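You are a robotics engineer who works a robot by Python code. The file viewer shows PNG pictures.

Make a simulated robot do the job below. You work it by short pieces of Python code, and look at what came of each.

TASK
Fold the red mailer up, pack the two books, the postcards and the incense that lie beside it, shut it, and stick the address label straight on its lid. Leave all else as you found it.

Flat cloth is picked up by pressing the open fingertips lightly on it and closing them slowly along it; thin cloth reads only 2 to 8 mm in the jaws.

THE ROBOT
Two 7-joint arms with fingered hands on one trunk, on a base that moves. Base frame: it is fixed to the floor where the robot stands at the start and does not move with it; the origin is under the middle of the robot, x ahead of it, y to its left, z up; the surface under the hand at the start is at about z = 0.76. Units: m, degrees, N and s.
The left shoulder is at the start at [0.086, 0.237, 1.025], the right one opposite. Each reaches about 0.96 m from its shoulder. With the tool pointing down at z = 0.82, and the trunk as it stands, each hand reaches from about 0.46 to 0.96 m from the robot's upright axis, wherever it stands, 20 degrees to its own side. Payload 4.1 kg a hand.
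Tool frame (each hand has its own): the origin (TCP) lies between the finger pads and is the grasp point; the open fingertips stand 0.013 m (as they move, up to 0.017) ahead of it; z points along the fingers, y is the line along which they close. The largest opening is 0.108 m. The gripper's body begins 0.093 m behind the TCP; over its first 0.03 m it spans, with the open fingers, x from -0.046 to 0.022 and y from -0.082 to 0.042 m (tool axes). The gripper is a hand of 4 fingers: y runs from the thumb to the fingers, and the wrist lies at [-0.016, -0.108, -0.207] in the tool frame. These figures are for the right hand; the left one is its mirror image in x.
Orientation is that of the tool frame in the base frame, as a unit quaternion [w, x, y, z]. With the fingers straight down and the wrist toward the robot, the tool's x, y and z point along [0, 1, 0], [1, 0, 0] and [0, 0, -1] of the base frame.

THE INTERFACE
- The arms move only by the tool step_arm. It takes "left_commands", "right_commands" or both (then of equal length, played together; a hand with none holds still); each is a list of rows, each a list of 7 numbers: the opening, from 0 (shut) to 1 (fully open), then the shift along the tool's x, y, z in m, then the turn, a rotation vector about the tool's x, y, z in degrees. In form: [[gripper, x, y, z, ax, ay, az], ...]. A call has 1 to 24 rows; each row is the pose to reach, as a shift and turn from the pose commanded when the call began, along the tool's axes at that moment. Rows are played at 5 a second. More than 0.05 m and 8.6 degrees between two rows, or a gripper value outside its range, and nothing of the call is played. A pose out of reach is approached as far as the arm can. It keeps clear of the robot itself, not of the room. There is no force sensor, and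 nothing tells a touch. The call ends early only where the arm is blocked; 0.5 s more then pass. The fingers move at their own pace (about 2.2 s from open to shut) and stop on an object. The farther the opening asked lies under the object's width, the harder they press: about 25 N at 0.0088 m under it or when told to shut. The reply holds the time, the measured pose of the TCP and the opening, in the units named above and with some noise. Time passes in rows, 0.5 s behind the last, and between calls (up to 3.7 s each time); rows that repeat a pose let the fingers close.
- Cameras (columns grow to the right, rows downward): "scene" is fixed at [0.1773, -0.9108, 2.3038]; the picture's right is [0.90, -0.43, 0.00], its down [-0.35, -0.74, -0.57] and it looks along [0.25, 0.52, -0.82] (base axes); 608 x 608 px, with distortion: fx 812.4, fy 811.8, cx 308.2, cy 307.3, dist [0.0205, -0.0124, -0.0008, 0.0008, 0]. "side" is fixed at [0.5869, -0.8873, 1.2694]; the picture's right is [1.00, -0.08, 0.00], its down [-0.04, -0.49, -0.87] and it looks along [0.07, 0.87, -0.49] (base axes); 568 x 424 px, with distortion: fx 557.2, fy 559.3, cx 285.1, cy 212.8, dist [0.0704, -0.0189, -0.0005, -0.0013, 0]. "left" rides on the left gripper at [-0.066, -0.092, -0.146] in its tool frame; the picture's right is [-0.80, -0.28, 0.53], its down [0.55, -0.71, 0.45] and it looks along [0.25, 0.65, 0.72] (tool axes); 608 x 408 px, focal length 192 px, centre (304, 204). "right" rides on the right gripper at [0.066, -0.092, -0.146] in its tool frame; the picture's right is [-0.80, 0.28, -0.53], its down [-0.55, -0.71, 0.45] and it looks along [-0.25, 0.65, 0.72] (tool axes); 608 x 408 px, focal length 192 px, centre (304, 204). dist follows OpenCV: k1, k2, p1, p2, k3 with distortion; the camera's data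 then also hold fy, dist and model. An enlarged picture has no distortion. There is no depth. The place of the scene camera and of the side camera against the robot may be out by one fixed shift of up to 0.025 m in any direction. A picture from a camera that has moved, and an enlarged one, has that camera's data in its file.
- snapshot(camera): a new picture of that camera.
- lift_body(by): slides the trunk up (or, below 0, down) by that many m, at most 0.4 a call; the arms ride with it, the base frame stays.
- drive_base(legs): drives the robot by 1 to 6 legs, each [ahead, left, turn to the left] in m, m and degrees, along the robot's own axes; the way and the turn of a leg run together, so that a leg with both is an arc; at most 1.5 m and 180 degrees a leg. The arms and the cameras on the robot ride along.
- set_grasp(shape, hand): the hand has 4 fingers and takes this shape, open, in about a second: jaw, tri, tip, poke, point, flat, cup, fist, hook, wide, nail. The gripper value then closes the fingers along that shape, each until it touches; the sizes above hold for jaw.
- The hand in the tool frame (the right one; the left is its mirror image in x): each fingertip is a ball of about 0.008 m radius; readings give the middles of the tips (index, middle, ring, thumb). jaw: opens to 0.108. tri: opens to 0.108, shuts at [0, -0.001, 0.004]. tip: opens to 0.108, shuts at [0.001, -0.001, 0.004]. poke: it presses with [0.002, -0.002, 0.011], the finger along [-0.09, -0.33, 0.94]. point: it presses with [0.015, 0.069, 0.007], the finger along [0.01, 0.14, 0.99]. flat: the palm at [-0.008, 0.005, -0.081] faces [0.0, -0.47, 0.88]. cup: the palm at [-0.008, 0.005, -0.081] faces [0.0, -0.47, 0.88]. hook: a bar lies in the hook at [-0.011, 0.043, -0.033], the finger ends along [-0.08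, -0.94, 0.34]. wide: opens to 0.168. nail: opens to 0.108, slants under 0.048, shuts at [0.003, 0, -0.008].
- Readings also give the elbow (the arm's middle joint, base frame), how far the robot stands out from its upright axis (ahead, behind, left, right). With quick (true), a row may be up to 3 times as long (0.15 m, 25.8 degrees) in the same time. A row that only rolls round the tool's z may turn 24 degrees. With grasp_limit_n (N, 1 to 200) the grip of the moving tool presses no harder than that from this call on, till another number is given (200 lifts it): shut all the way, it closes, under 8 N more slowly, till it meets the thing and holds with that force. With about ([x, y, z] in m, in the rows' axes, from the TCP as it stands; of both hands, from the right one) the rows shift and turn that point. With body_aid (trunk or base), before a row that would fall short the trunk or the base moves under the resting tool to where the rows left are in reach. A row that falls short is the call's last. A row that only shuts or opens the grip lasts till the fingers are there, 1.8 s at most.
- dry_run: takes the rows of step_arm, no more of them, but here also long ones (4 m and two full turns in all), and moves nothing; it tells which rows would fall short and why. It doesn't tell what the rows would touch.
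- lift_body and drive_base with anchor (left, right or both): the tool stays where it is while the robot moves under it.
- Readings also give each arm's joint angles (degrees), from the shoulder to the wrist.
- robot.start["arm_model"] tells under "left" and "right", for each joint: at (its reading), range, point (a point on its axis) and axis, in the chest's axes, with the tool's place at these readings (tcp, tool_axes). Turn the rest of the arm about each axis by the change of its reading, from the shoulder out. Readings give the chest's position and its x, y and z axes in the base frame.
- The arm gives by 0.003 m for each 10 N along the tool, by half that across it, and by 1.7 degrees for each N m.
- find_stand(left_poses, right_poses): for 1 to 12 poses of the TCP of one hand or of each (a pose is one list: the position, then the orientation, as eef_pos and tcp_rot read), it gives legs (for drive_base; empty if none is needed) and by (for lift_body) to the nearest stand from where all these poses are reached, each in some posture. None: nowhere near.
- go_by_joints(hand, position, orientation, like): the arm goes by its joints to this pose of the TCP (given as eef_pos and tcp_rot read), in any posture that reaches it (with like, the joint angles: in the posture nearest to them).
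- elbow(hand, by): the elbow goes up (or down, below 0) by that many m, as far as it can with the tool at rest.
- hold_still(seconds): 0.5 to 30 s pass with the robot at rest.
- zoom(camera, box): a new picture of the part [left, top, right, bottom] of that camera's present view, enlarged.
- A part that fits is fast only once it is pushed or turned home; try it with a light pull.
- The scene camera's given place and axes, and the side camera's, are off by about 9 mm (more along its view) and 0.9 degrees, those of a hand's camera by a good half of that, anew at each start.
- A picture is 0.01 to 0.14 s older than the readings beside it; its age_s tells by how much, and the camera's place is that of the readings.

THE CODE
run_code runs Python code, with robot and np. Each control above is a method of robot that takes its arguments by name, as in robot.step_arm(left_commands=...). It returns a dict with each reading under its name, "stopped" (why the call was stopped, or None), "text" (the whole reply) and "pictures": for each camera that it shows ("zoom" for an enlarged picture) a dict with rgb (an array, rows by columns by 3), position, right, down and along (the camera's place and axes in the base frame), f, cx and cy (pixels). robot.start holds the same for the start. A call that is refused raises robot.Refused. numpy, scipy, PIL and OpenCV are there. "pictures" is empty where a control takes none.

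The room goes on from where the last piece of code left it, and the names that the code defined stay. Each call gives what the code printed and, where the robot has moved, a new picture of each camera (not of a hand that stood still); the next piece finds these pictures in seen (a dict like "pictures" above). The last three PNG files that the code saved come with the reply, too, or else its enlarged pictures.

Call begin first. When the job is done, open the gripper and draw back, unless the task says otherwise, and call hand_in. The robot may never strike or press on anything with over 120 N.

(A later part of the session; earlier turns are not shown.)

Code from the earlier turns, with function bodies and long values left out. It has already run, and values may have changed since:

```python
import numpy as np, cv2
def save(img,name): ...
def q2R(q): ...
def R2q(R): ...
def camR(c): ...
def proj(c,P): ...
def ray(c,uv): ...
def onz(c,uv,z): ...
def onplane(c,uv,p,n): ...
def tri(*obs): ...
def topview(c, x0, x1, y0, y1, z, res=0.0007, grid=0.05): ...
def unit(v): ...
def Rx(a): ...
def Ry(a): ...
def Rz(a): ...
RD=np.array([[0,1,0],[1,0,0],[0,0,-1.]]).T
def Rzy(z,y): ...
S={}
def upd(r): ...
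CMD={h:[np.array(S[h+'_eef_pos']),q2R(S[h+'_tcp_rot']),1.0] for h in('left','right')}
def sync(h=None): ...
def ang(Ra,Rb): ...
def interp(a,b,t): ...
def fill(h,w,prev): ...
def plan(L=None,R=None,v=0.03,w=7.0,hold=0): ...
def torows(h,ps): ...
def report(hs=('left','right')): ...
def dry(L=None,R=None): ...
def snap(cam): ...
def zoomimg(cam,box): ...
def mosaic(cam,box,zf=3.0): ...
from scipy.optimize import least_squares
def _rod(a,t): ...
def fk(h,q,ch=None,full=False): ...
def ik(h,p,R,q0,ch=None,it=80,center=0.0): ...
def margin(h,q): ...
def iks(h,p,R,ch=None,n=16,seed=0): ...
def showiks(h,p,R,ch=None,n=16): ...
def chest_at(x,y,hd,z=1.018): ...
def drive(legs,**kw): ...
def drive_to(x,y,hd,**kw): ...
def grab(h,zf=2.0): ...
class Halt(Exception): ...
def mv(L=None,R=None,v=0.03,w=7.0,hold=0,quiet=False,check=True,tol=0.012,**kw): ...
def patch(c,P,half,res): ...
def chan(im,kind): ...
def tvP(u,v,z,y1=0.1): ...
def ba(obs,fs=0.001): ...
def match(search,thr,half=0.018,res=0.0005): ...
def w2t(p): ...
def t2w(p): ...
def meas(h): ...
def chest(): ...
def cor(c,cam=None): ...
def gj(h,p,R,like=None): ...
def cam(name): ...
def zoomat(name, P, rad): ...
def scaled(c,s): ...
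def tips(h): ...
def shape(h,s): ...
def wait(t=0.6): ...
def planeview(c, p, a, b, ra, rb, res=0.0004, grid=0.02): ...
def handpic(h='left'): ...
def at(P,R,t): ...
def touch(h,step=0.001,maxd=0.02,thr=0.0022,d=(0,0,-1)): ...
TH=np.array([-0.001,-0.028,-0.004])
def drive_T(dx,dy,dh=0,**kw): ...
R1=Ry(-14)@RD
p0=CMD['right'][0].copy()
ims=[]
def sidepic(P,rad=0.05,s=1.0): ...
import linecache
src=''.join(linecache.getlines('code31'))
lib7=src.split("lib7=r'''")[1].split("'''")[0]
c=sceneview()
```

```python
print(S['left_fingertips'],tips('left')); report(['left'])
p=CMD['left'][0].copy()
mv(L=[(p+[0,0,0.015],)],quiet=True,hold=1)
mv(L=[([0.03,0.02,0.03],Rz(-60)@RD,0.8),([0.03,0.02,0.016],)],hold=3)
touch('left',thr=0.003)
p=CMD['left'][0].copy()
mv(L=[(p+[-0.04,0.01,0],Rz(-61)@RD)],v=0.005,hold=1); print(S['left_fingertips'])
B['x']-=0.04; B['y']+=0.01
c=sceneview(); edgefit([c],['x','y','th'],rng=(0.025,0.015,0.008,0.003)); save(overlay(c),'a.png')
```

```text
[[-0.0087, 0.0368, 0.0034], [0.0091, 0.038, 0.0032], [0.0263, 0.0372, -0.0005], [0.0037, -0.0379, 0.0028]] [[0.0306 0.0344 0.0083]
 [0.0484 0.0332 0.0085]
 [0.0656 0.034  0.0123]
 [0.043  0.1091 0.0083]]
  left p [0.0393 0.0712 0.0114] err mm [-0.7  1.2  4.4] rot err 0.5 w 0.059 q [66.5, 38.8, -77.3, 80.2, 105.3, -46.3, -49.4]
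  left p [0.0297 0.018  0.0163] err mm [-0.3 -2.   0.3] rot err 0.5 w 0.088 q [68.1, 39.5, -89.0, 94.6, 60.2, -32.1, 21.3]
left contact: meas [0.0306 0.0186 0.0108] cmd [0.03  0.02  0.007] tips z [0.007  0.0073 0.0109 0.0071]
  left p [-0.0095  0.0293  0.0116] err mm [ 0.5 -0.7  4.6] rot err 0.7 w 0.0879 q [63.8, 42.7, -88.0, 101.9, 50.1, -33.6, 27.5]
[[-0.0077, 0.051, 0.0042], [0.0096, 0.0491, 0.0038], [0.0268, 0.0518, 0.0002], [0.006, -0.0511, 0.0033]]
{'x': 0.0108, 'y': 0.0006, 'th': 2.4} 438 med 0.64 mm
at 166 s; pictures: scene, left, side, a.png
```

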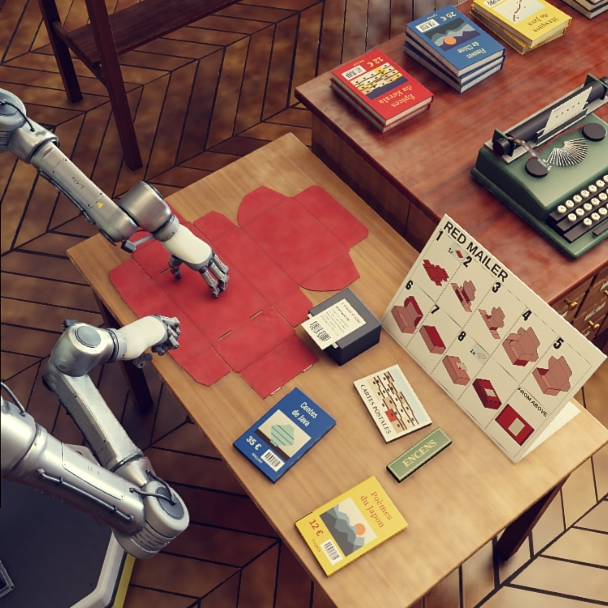

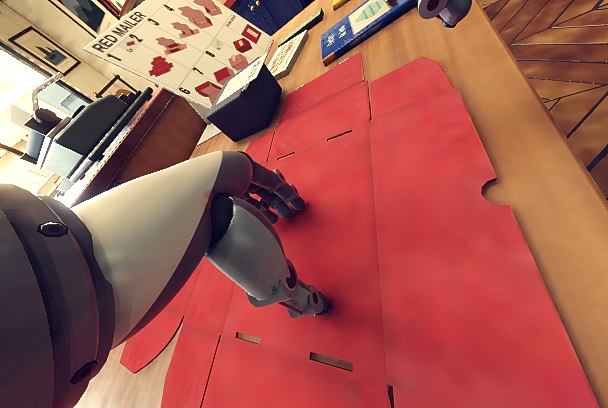

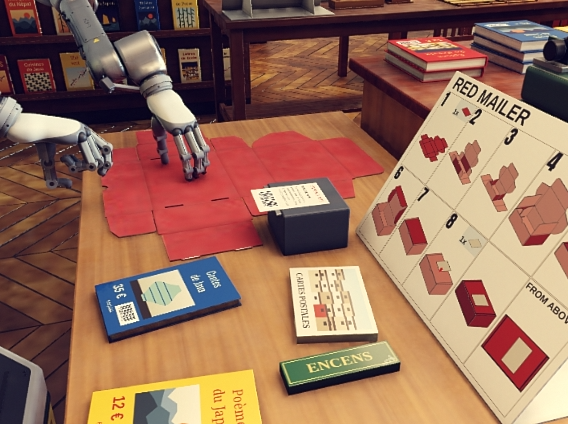

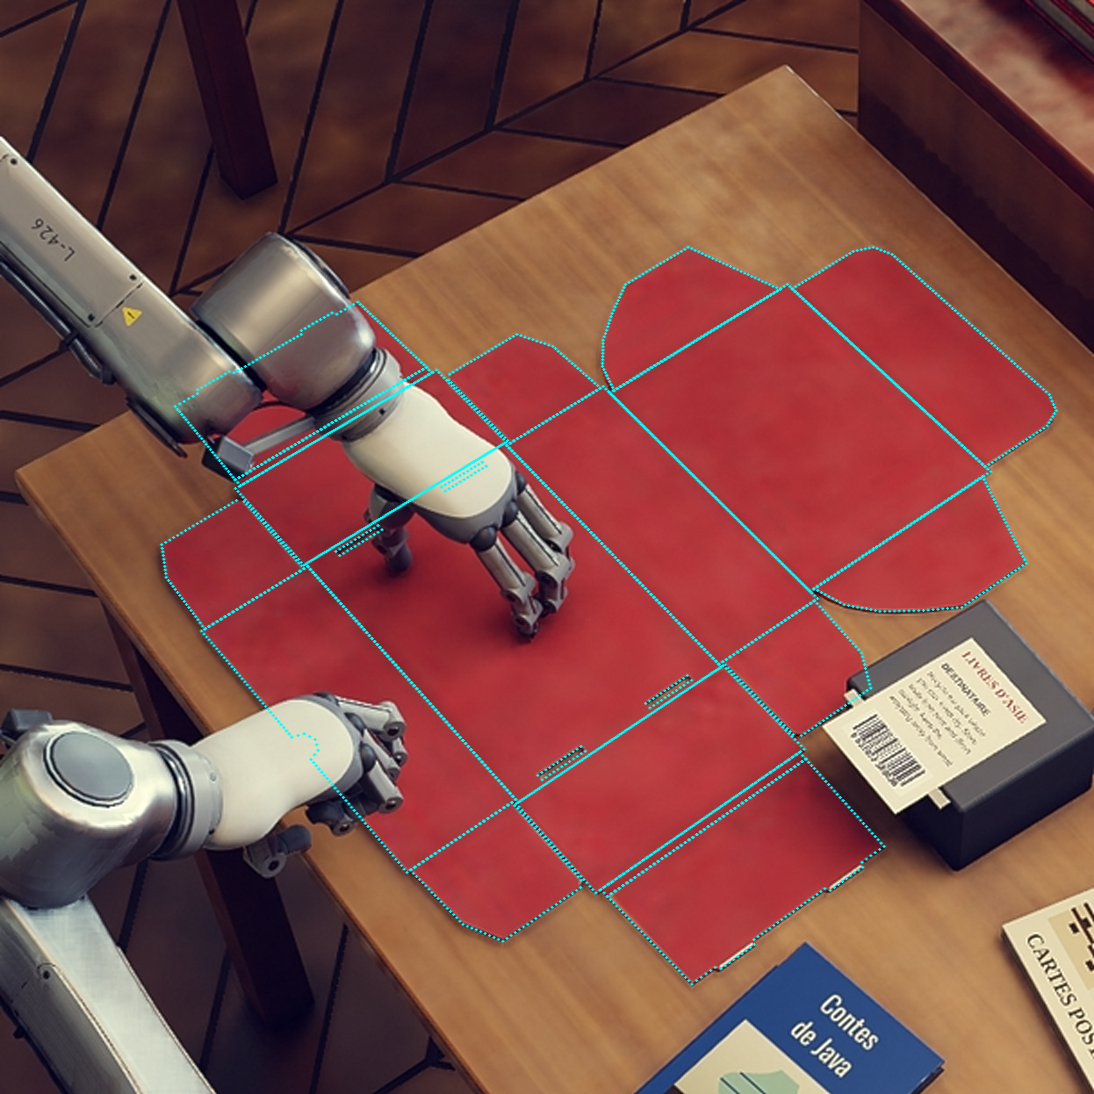

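```python
def shape(h,s,t=1.0):
    r=upd(robot.set_grasp(shape=s,hand=h)); CMD[h][2]=1.0
    if t: wait(t)
    print(h,s,r['stopped'],S[h+'_grip_width'],S[h+'_fingertips'])
mv(L=[(CMD['left'][0]+[0,0,0.05],)],quiet=True)
shape('left','flat')
FT=np.array(S['left_fingertips'])
RF=Rz(-30)@Ry(-5)@RD
mv(L=[(at([0.07,0.0,0.03],RF,FT[1]),RF),(at([0.07,0.0,0.016],RF,FT[1]),RF)],hold=2); print(tips('left'))
touch('left',thr=0.002,maxd=0.014); print(S['left_fingertips'])
save(sidepic([0.05,0,0.03],0.09,1.5),'c.png')
```

```text
left flat None 0.1038 [[-0.0116, 0.1036, -0.0265], [0.0111, 0.1131, -0.0207], [0.035, 0.1052, -0.026], [-0.0142, 0.0529, -0.0307]]
  left p [-0.0312  0.0454 -0.0135] err mm [ 0.3 -0.4  1. ] rot err 0.2 w 0.1038 q [44.6, 39.8, -76.2, 107.7, 13.9, -54.4, 63.5]
[[ 0.0516 -0.0152  0.0225]
 [ 0.0705 -0.0002  0.0168]
 [ 0.0751  0.0247  0.0214]
 [ 0.006   0.0081  0.0211]]
left no contact [-0.0313  0.0442 -0.0275]
[[-0.0113, 0.1047, -0.0271], [0.0104, 0.1146, -0.0222], [0.035, 0.1052, -0.026], [-0.0141, 0.0536, -0.0315]]
at 180 s; pictures: scene, left, side, c.png
```

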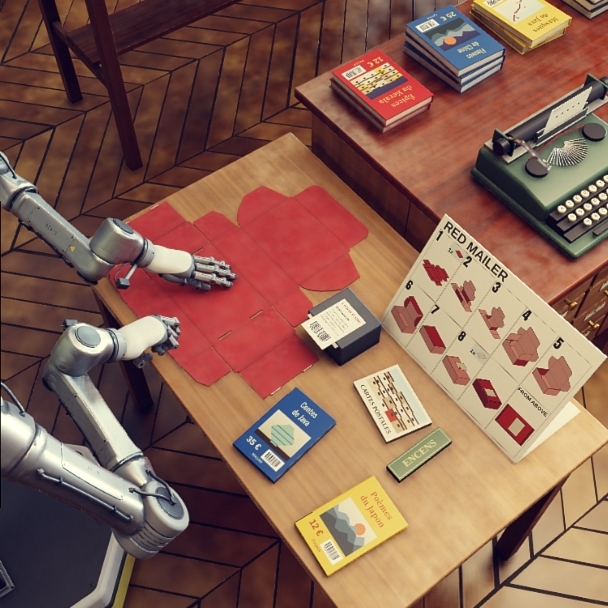

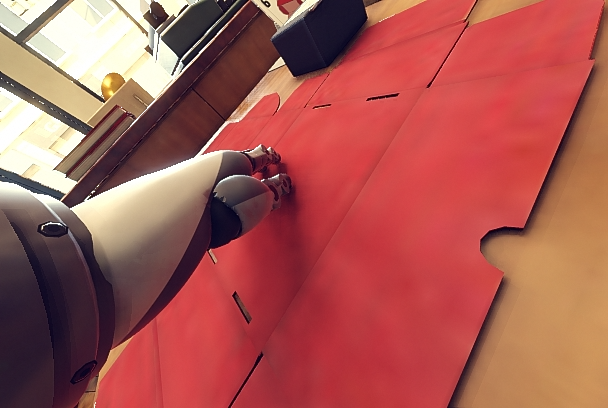

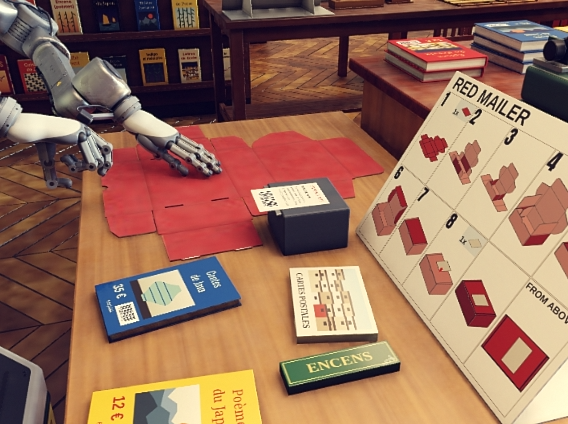

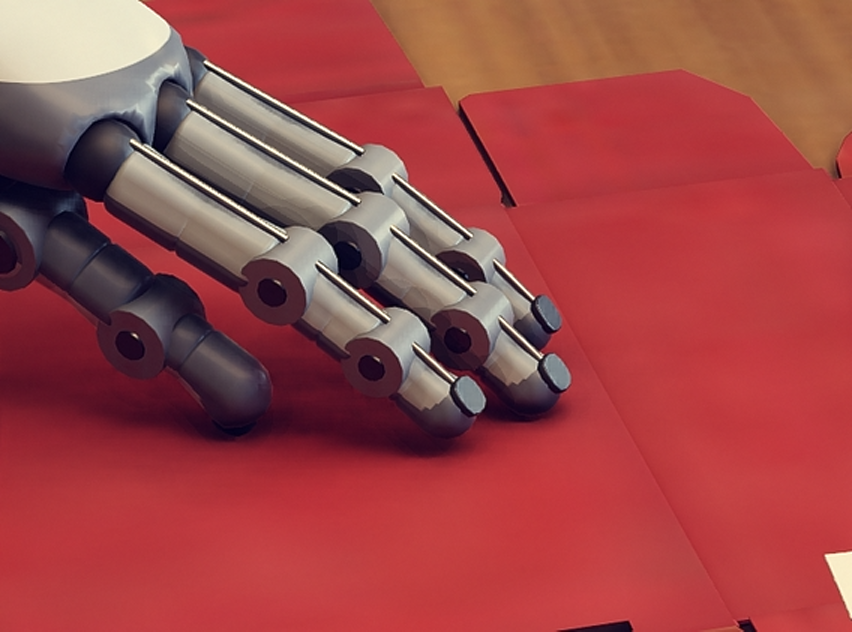

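```python
p=CMD['left'][0].copy()
mv(L=[(p+[-0.04,0.01,0],)],v=0.005,hold=1); print(S['left_fingertips'])
B['x']-=0.02; B['y']+=0.005
c=sceneview(); edgefit([c],['x','y','th'],rng=(0.03,0.015,0.008,0.003)); save(overlay(c),'a.png')
```

```text
left p [-0.0708  0.0552 -0.0266] err mm [ 0.8 -0.6  1.9] rot err 0.3 w 0.1038 q [39.8, 41.4, -76.9, 112.2, 8.0, -56.0, 65.4]
[[-0.0113, 0.1047, -0.0271], [0.012, 0.1145, -0.0204], [0.035, 0.1052, -0.026], [-0.0147, 0.0535, -0.0301]]
{'x': 0.0109, 'y': 0.0005, 'th': 2.4} 497 med 0.57 mm
at 182 s; pictures: scene, left, side, a.png
```

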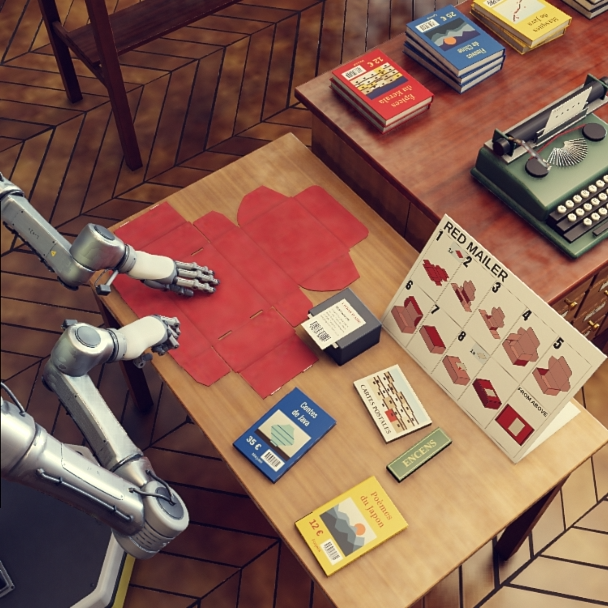

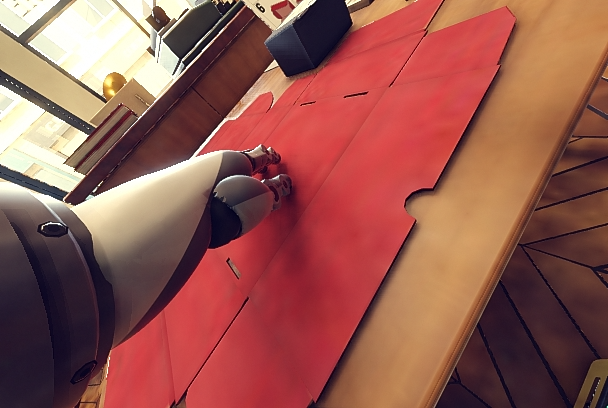

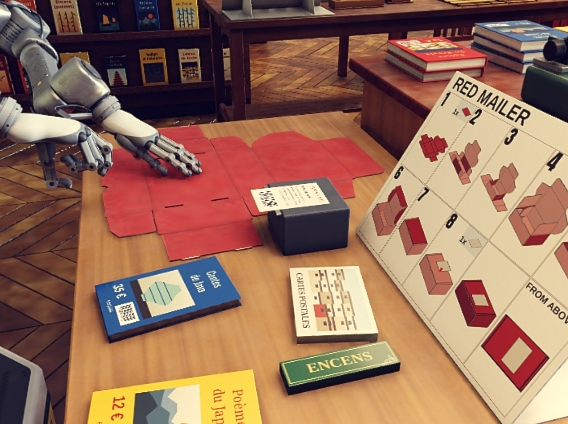

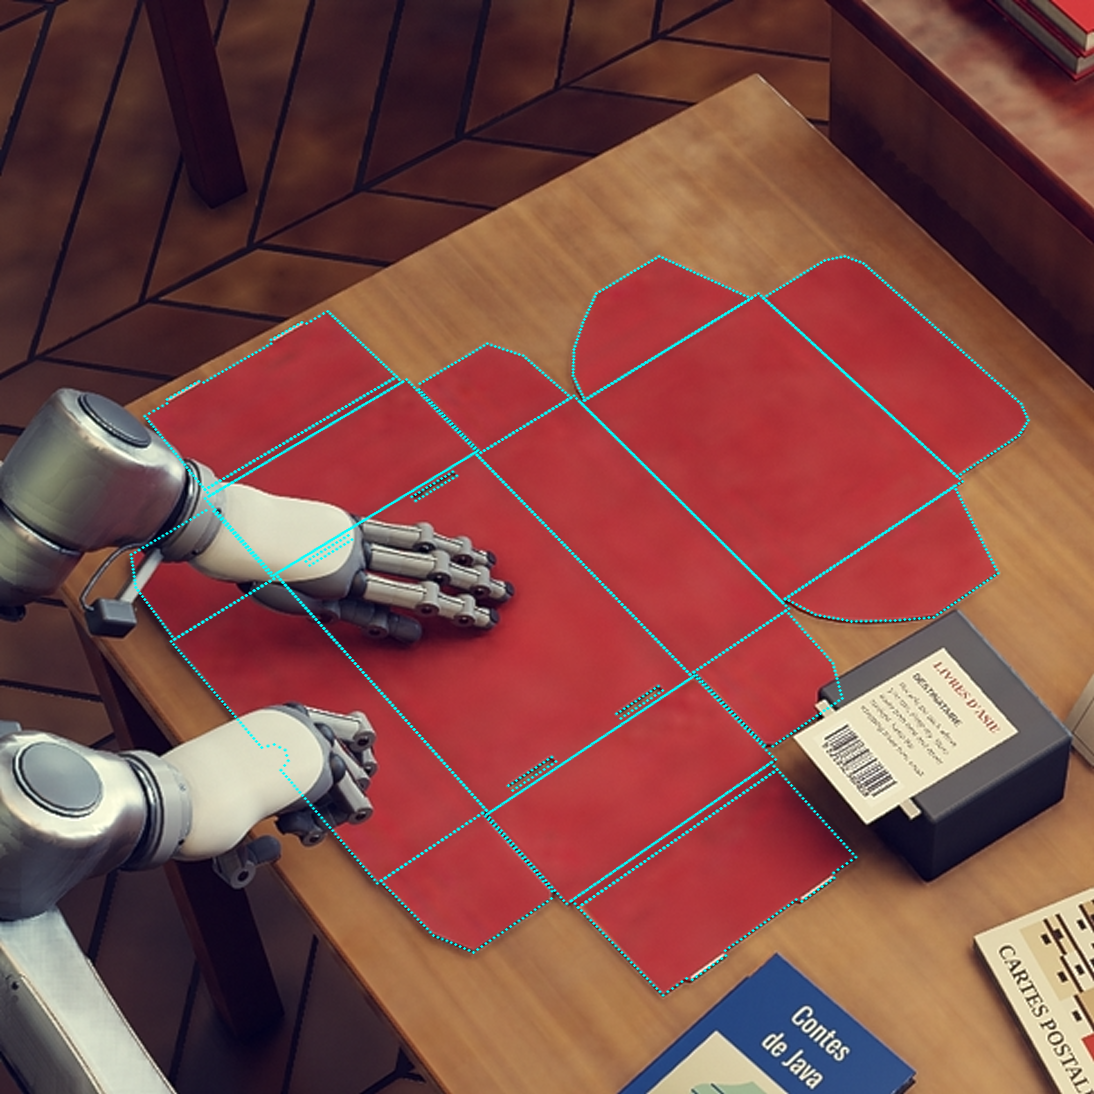

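```python
mv(L=[(CMD['left'][0]+[0,0,0.03],)],quiet=True)
RF=Rz(-20)@Ry(10)@RD
mv(L=[(at([0.10,0.0,0.03],RF,FT[1]),RF),(at([0.10,0.0,0.008],RF,FT[1]),RF)],hold=2); print(tips('left'),S['left_fingertips'])
mv(L=[(at([0.10,0.0,-0.002],RF,FT[1]),RF)],v=0.004,hold=2); print(tips('left'),S['left_fingertips'])
p=CMD['left'][0].copy()
mv(L=[(p+[-0.03,0.005,0],)],v=0.005,hold=1); print(S['left_fingertips'])
c=sceneview(); edgefit([c],['x','y','th'],rng=(0.035,0.025,0.015,0.008,0.003)); save(overlay(c),'a.png')
```

```text
left p [-0.0129  0.0287  0.0082] err mm [-1.1 -0.2  0.9] rot err 0.1 w 0.1038 q [55.1, 33.6, -75.0, 102.3, 35.8, -69.8, 64.9]
[[ 0.0844 -0.0189  0.0169]
 [ 0.0999 -0.0009  0.0091]
 [ 0.1006  0.0245  0.0156]
 [ 0.0354 -0.0037  0.0283]] [[-0.0113, 0.1047, -0.0271], [0.0109, 0.1143, -0.0209], [0.035, 0.1052, -0.026], [-0.0139, 0.0522, -0.0295]]
  left p [-0.0111  0.0272  0.0006] err mm [ 0.7 -1.7  3.3] rot err 1.0 w 0.1038 q [54.2, 33.2, -75.3, 101.3, 33.9, -68.6, 65.1]
[[ 0.0864 -0.0198  0.011 ]
 [ 0.1039 -0.0023  0.0052]
 [ 0.1023  0.0237  0.0098]
 [ 0.0371 -0.0048  0.0216]] [[-0.0113, 0.1047, -0.0271], [0.0111, 0.116, -0.0231], [0.035, 0.1052, -0.026], [-0.0139, 0.0522, -0.0295]]
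  left p [-0.0404  0.0321 -0.0001] err mm [ 1.4 -1.8  2.6] rot err 1.2 w 0.1038 q [52.5, 35.2, -76.3, 107.1, 31.2, -70.7, 68.2]
[[-0.0113, 0.1047, -0.0271], [0.011, 0.1143, -0.0214], [0.035, 0.1052, -0.026], [-0.0139, 0.0522, -0.0295]]
{'x': 0.0069, 'y': 0.001, 'th': 2.5} 467 med 0.52 mm
at 188 s; pictures: scene, left, side, a.png
```

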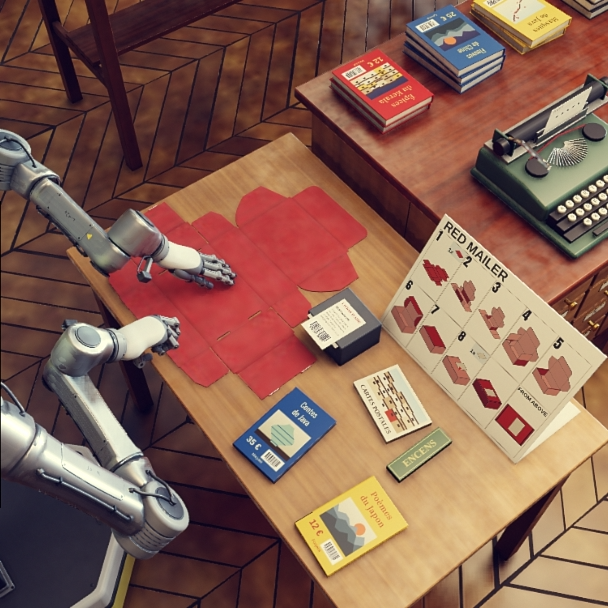

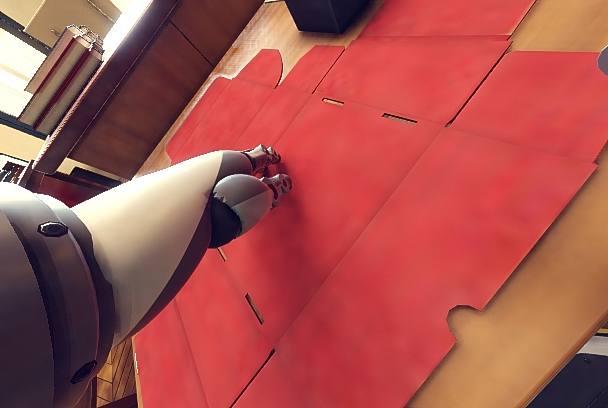

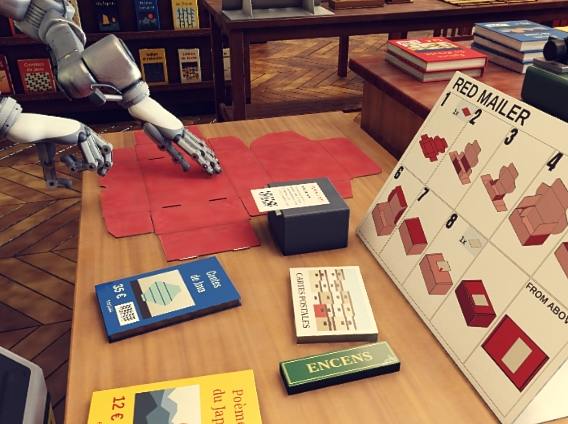

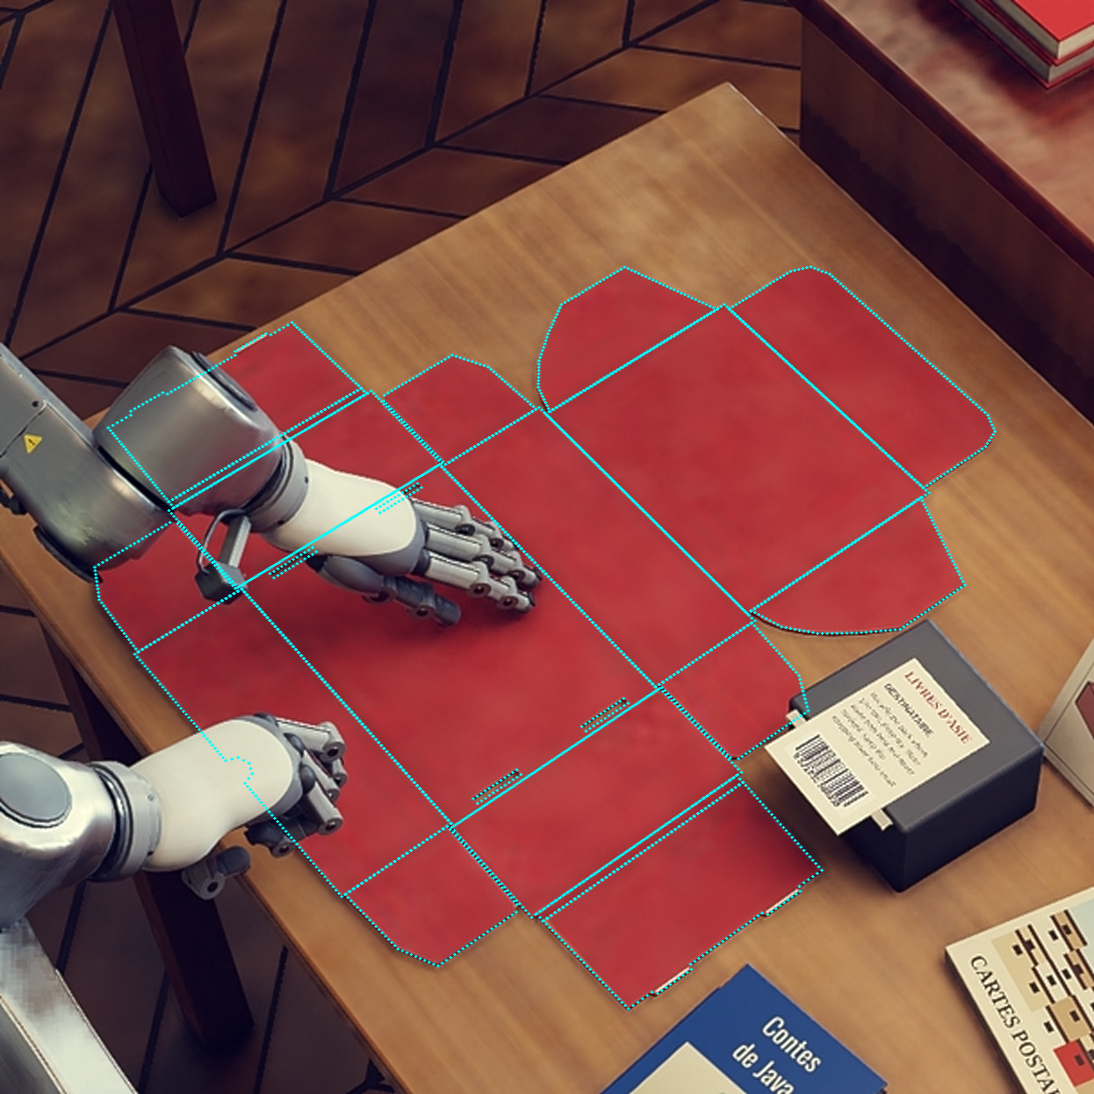

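```python
mv(L=[(CMD['left'][0]+[0,0.02,0.06],)],quiet=True)
shape('left','poke',0); shape('right','poke')
RL=Rz(-25)@Ry(5)@RD; RR=Rz(25)@Ry(5)@RD
mv(L=[([0.05,0.16,0.08],RL),(bp(0.176,0.162,0.05),)],R=[([0.0,-0.14,0.10],RR),(bp(0.176,-0.158,0.05),)],hold=1)
mv(L=[(bp(0.176,0.162,0.014),)],R=[(bp(0.176,-0.158,0.014),)],hold=1)
print(tips('left')[0],tips('right')[0])
save(sceneview(0.25)['rgb'],'a.png')
```

```text
left poke None 0.0001 [[-0.0012, 0.0042, 0.0041], [0.0102, -0.0046, -0.0488], [0.0275, -0.0082, -0.0529], [-0.0066, -0.0011, -0.0423]]
right poke None 0.0 [[0.0016, 0.0009, 0.0045], [-0.0095, -0.004, -0.0515], [-0.0265, -0.007, -0.0591], [0.0065, -0.0033, -0.0449]]
  left p [0.1748 0.1689 0.0495] err mm [-1.  -1.6 -0.5] rot err 0.3 w 0.0001 q [64.0, 38.3, -70.3, 71.6, 61.5, -48.2, 26.7]
  right p [ 0.189  -0.1507  0.0499] err mm [-0.6 -1.5 -0.1] rot err 0.5 w 0.0 q [62.1, 32.1, -61.7, 65.4, 57.7, -53.0, 21.1]
  left p [0.1754 0.1691 0.0142] err mm [-0.4 -1.3  0.2] rot err 0.3 w 0.0001 q [62.0, 35.7, -70.7, 67.0, 60.7, -45.2, 24.8]
  right p [ 0.1882 -0.1502  0.0142] err mm [-1.4 -0.9  0.2] rot err 0.5 w 0.0 q [60.5, 29.3, -62.2, 60.7, 57.0, -49.9, 19.1]
[0.1755 0.1675 0.0112] [ 0.1879 -0.1485  0.0096]
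at 197 s; pictures: scene, right, left, side, a.png
```

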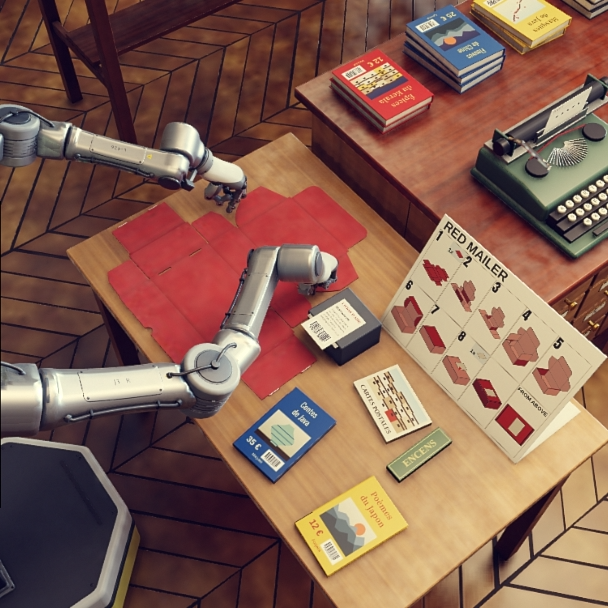

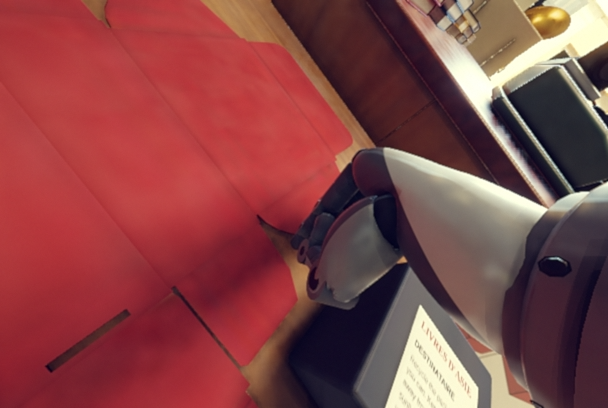

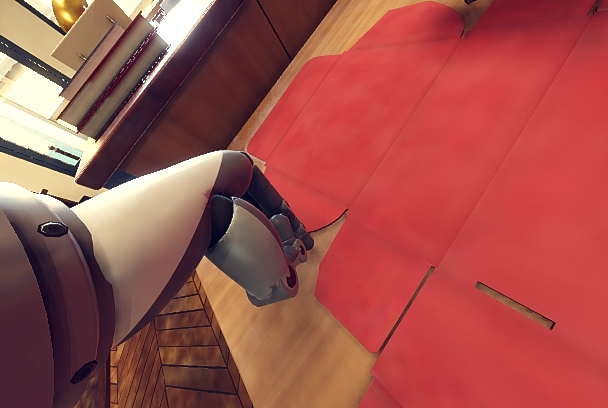

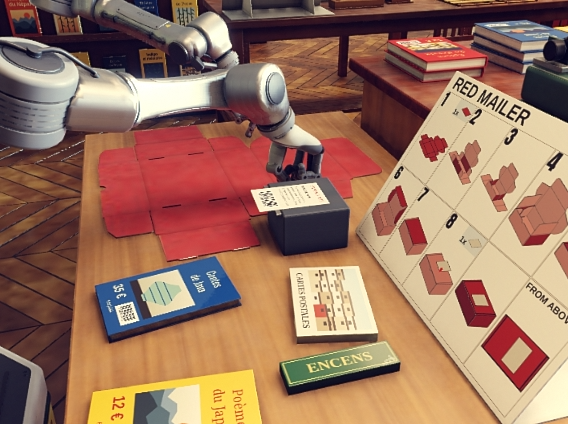

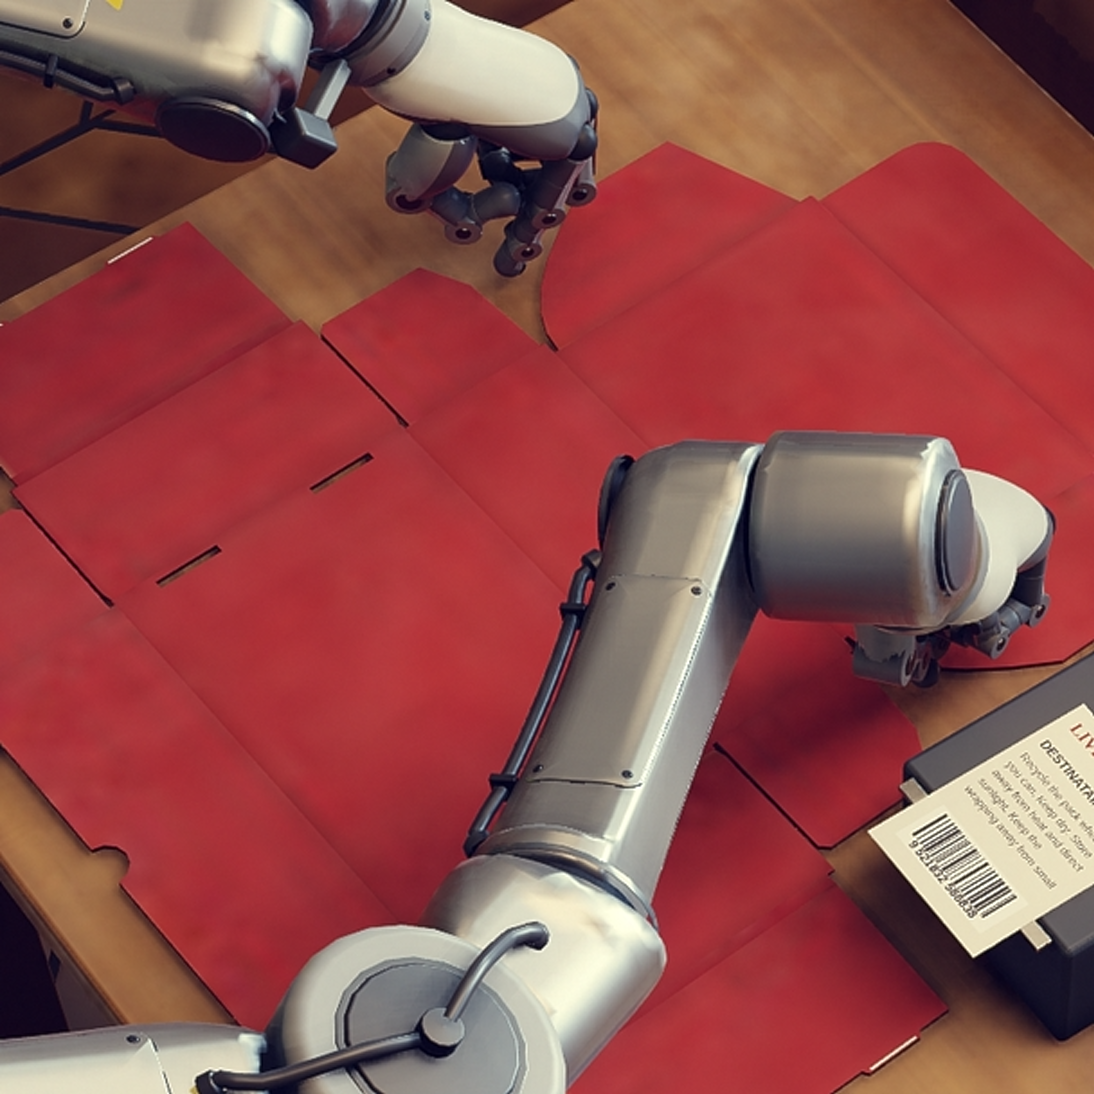

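```python
touch('left',thr=0.0018); touch('right',thr=0.0018)
pl=CMD['left'][0]+[0,0,0.0015]; pr=CMD['right'][0]+[0,0,0.0015]
mv(L=[(pl,),([0.15,0.168,pl[2]],),([0.09,0.172,pl[2]],)],R=[(pr,),([0.155,-0.150,pr[2]],),([0.09,-0.146,pr[2]],)],v=0.006,hold=1)
B['x']=-0.075;B['th']=0
mv(L=[([0.097,0.172,0.04],),([0.05,0.25,0.12],)],R=[([0.097,-0.146,0.04],),([0.0,-0.15,0.15],),([-0.08,-0.33,0.2],)],quiet=True)
c=sceneview(); edgefit([c],['x','y','th'],rng=(0.035,0.025,0.015,0.008,0.003)); save(overlay(c),'a.png')
```

```text
left contact: meas [0.1763 0.1691 0.006 ] cmd [0.1758 0.1704 0.004 ] tips z [0.0033 0.0567 0.0663 0.05  ]
right contact: meas [ 0.1881 -0.1502  0.0081] cmd [ 0.1895 -0.1493  0.006 ] tips z [0.0035 0.0598 0.0677 0.0531]
  left p [0.0888 0.1714 0.0063] err mm [-1.2 -0.6  0.8] rot err 0.3 w 0.0001 q [54.4, 45.0, -70.6, 89.8, 47.2, -49.3, 40.5]
  right p [ 0.0895 -0.1471  0.008 ] err mm [-0.5 -1.1  0.5] rot err 0.3 w 0.0 q [50.2, 39.4, -61.9, 88.9, 43.3, -56.4, 36.4]
{'x': -0.0699, 'y': 0.0113, 'th': -0.2} 494 med 0.54 mm
at 217 s; pictures: scene, right, left, side, a.png
```

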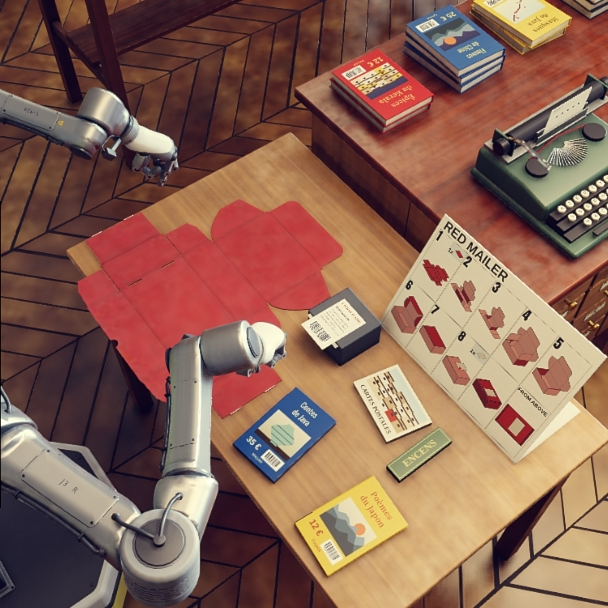

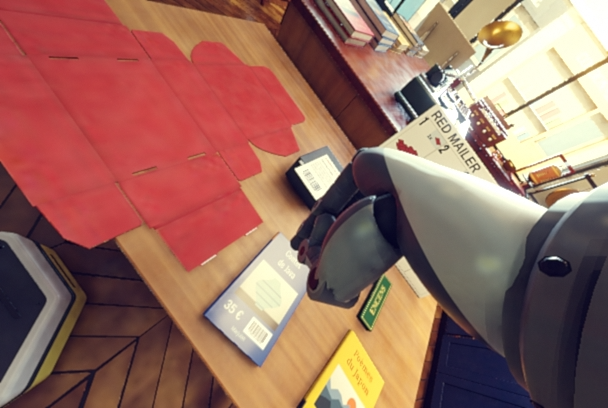

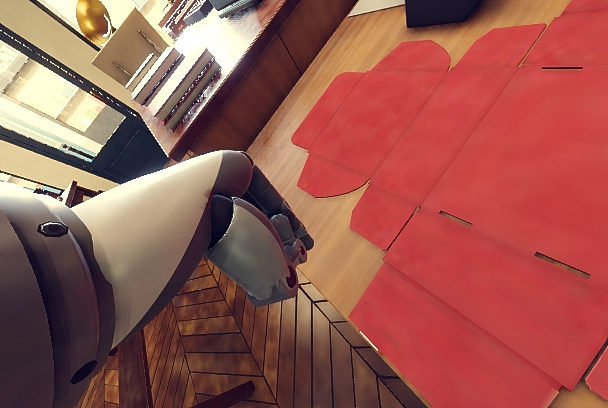

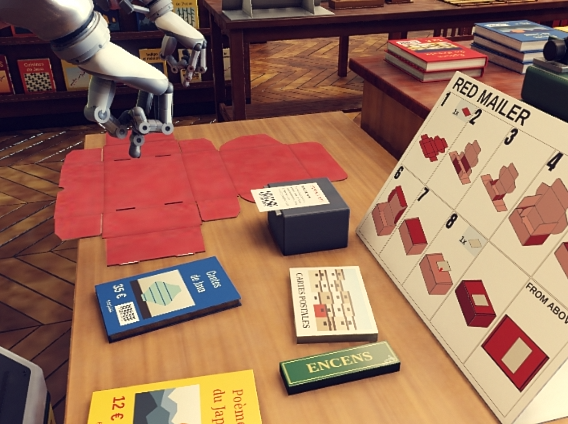

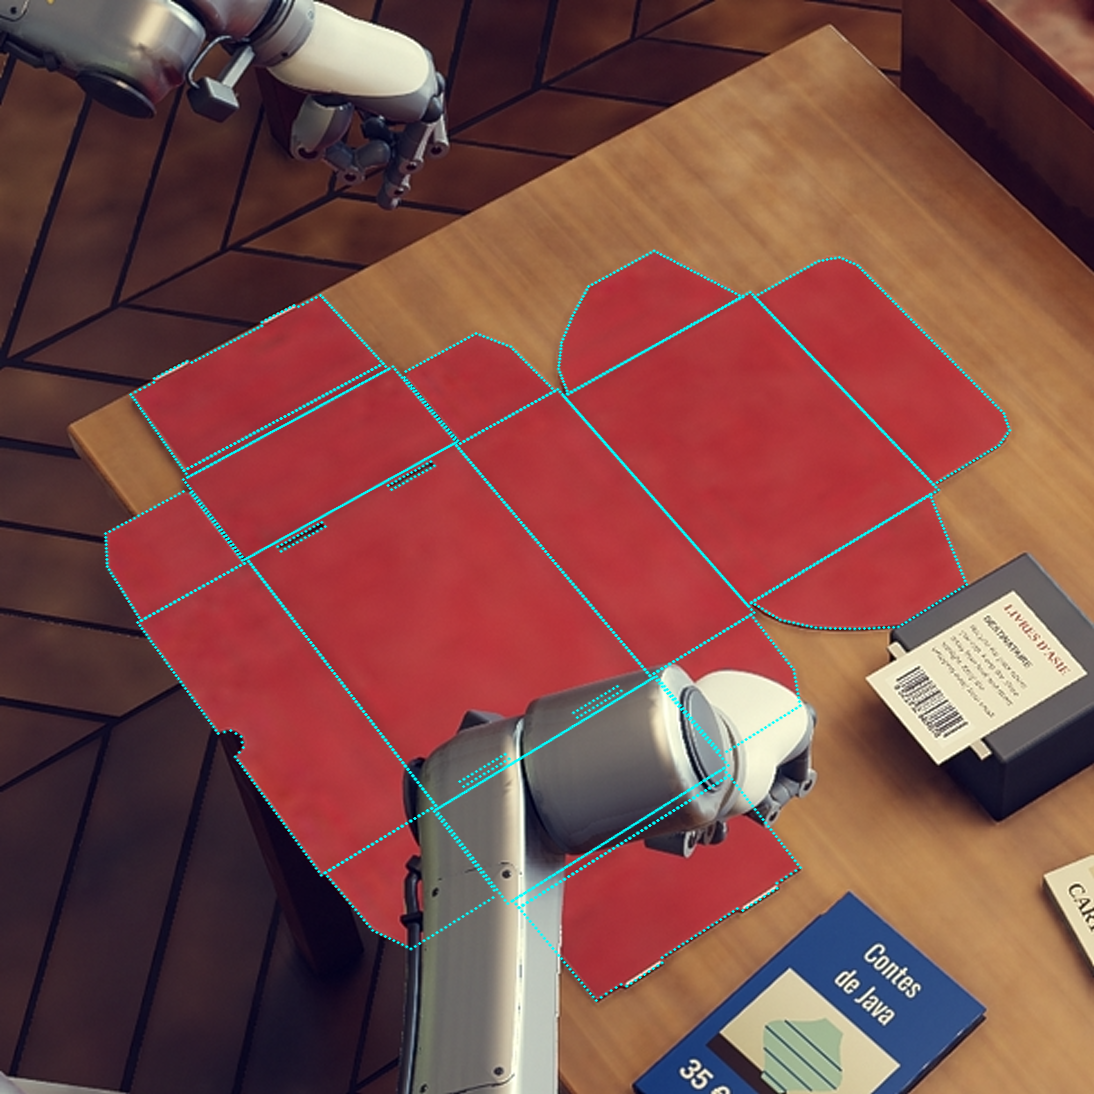

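```python
drive_T(-0.09,0.0,0); wait(1.0); sync()
shape('left','jaw',0); shape('right','point')
RH=Rz(-90)@RD
mv(L=[(bp(0.025,0.05,0.08),RH,0.55),(bp(0.025,0.05,0.016),)],hold=3)
touch('left',thr=0.004)
PT={'right':np.array(S['right_fingertips'][0])}
RP=Rz(25)@Ry(-20)@RD
mv(R=[(at([-0.27,-0.12,0.10],RP,PT['right']),RP),(at([-0.27,-0.03,-0.025],RP,PT['right']),),(at([-0.222,-0.02,-0.025],RP,PT['right']),)],hold=1)
print(tips('right'),w2t(S['right_elbow']))
save(sidepic([-0.2,-0.02,0.0],0.12,1.5),'c.png')
```

```text
None [-0.2766, -0.0073, 11.4]
left jaw None 0.1008 [[-0.0081, 0.0603, 0.0039], [0.0103, 0.0529, 0.0048], [0.0282, 0.0527, 0.0022], [0.0064, -0.0579, 0.0034]]
right point None 0.0 [[0.014, 0.0638, 0.0026], [-0.0105, -0.0084, -0.0594], [-0.0268, -0.0103, -0.067], [0.0114, 0.0334, -0.0272]]
  left p [-0.0443  0.0608  0.0138] err mm [ 0.5 -0.4 -2.2] rot err 0.6 w 0.0586 q [61.7, 36.4, -67.5, 79.5, 97.7, -53.4, -47.0]
left contact: meas [-0.0446  0.0611  0.0112] cmd [-0.0447  0.0612  0.007 ] tips z [0.0073 0.0078 0.0113 0.0082]
  right p [-0.2691 -0.0598 -0.0437] err mm [ 2.1 -1.4  0.7] rot err 0.4 w 0.1036 q [27.8, 44.3, -88.5, 117.7, -33.4, -60.0, 90.2]
[[-0.2212 -0.0205 -0.0222]
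 [-0.2908 -0.0814  0.0115]
 [-0.2877 -0.0977  0.0157]
 [-0.2538 -0.0405 -0.0045]] [-0.4903 -0.4705  0.1799]
at 240 s; pictures: scene, right, left, side, c.png
```

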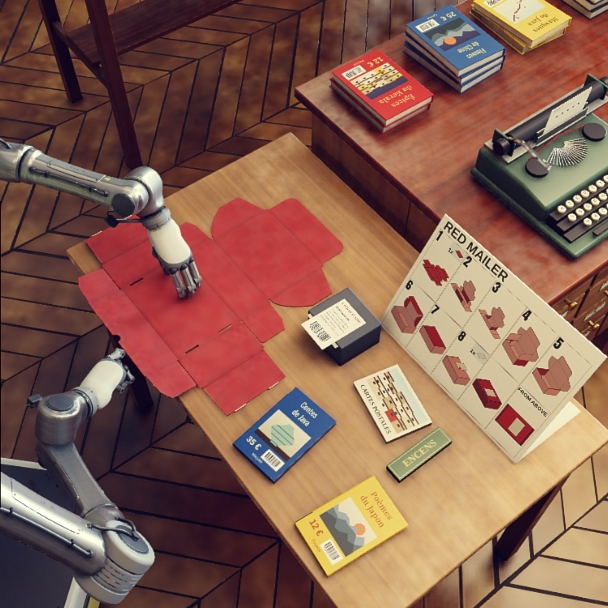

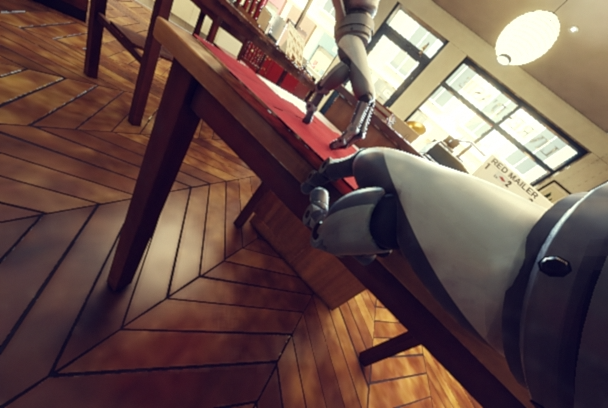

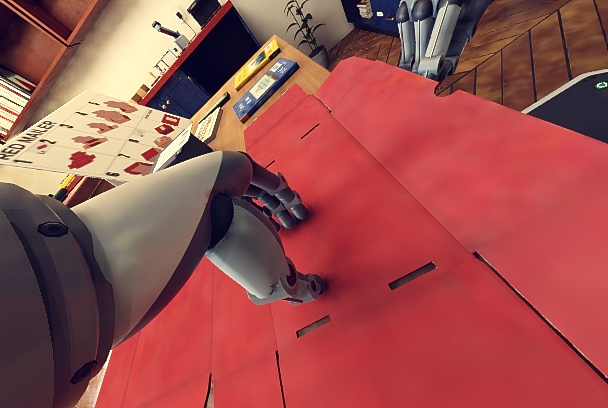

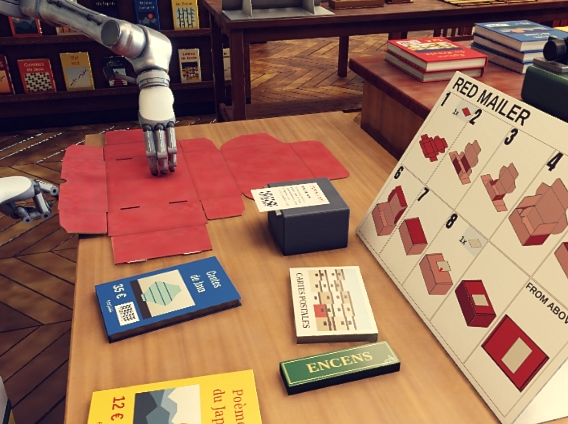

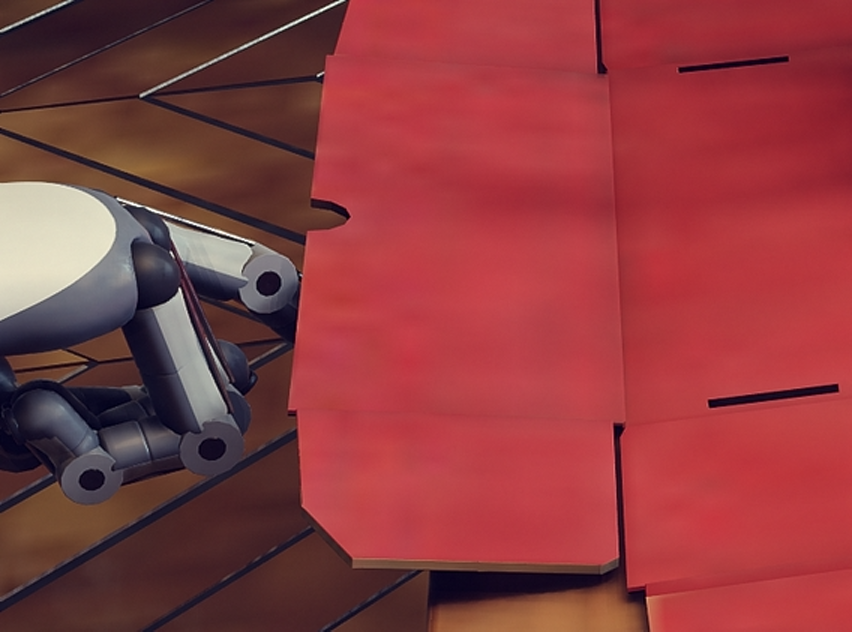

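```python
def est(keys,names=None,rng=(0.012,0.006,0.003),show=True,rad=0.33,P=None):
    cs=[sceneview(rad,P),sideview(rad,P)]; edgefit(cs,keys,names,rng=rng)
    if show:
        a=overlay(cs[0]); b=overlay(cs[1]); h=800
        save(np.hstack([cv2.resize(a,(h,h),interpolation=cv2.INTER_AREA),cv2.resize(b,(int(h*b.shape[1]/b.shape[0]),h),interpolation=cv2.INTER_AREA)]),'a.png')
    return cs
B['front']=7; est(['x','y','th','front'],show=False)
def wallpt(name,al,r,lat,off=0.0065):
    # point on the outside of a wall of the base at fold angle al
    a=np.radians(al); d=r*np.cos(a)+off*np.sin(a); z=r*np.sin(a)-off*np.cos(a)+ZC
    return {'front':bp(-.0815-d,lat,z),'back':bp(.0815+d,lat,z),'sideL':bp(lat,.1205+d,z),'sideR':bp(lat,-.1205-d,z)}[name]
def P2(h,P,R): return (at(P,R,PT[h]),R)
mv(R=[P2('right',wallpt('front',a,0.068,-0.03),RP) for a in range(0,46,5)],v=0.008,hold=1)
B['front']=55; est(['x','y','th','front'],show=False,rng=(0.02,0.01,0.004)); print(S['right_fingertips'][0])
mv(R=[P2('right',wallpt('front',a,0.068,-0.03),RP) for a in (35,25,15)]+[P2('right',bp(-0.2,-0.03,0.01),RP)],v=0.008,hold=3)
B['front']=30; cs=est(['x','y','th','front'],rng=(0.03,0.02,0.01,0.004))
```

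```text
{'x': -0.0635, 'y': 0.0123, 'th': 1.0, 'front': 12.4} 861 med 0.71 mm
  right p [-0.2443 -0.0612  0.0262] err mm [ 2.1 -2.7  1.1] rot err 0.3 w 0.1036 q [34.9, 47.3, -87.1, 127.5, -23.3, -65.8, 85.7]
{'x': -0.0609, 'y': 0.011, 'th': 2.2, 'front': 54.3} 963 med 0.67 mm
[0.0146, 0.0669, 0.0002]
  right p [-0.3075 -0.0658 -0.0092] err mm [ 1.3 -0.8  0.2] rot err 0.3 w 0.1036 q [26.4, 46.6, -90.6, 127.2, -34.4, -66.9, 87.3]
{'x': -0.0593, 'y': 0.0104, 'th': 3.1, 'front': 28.2} 992 med 0.74 mm
at 248 s; pictures: scene, right, side, a.png
```

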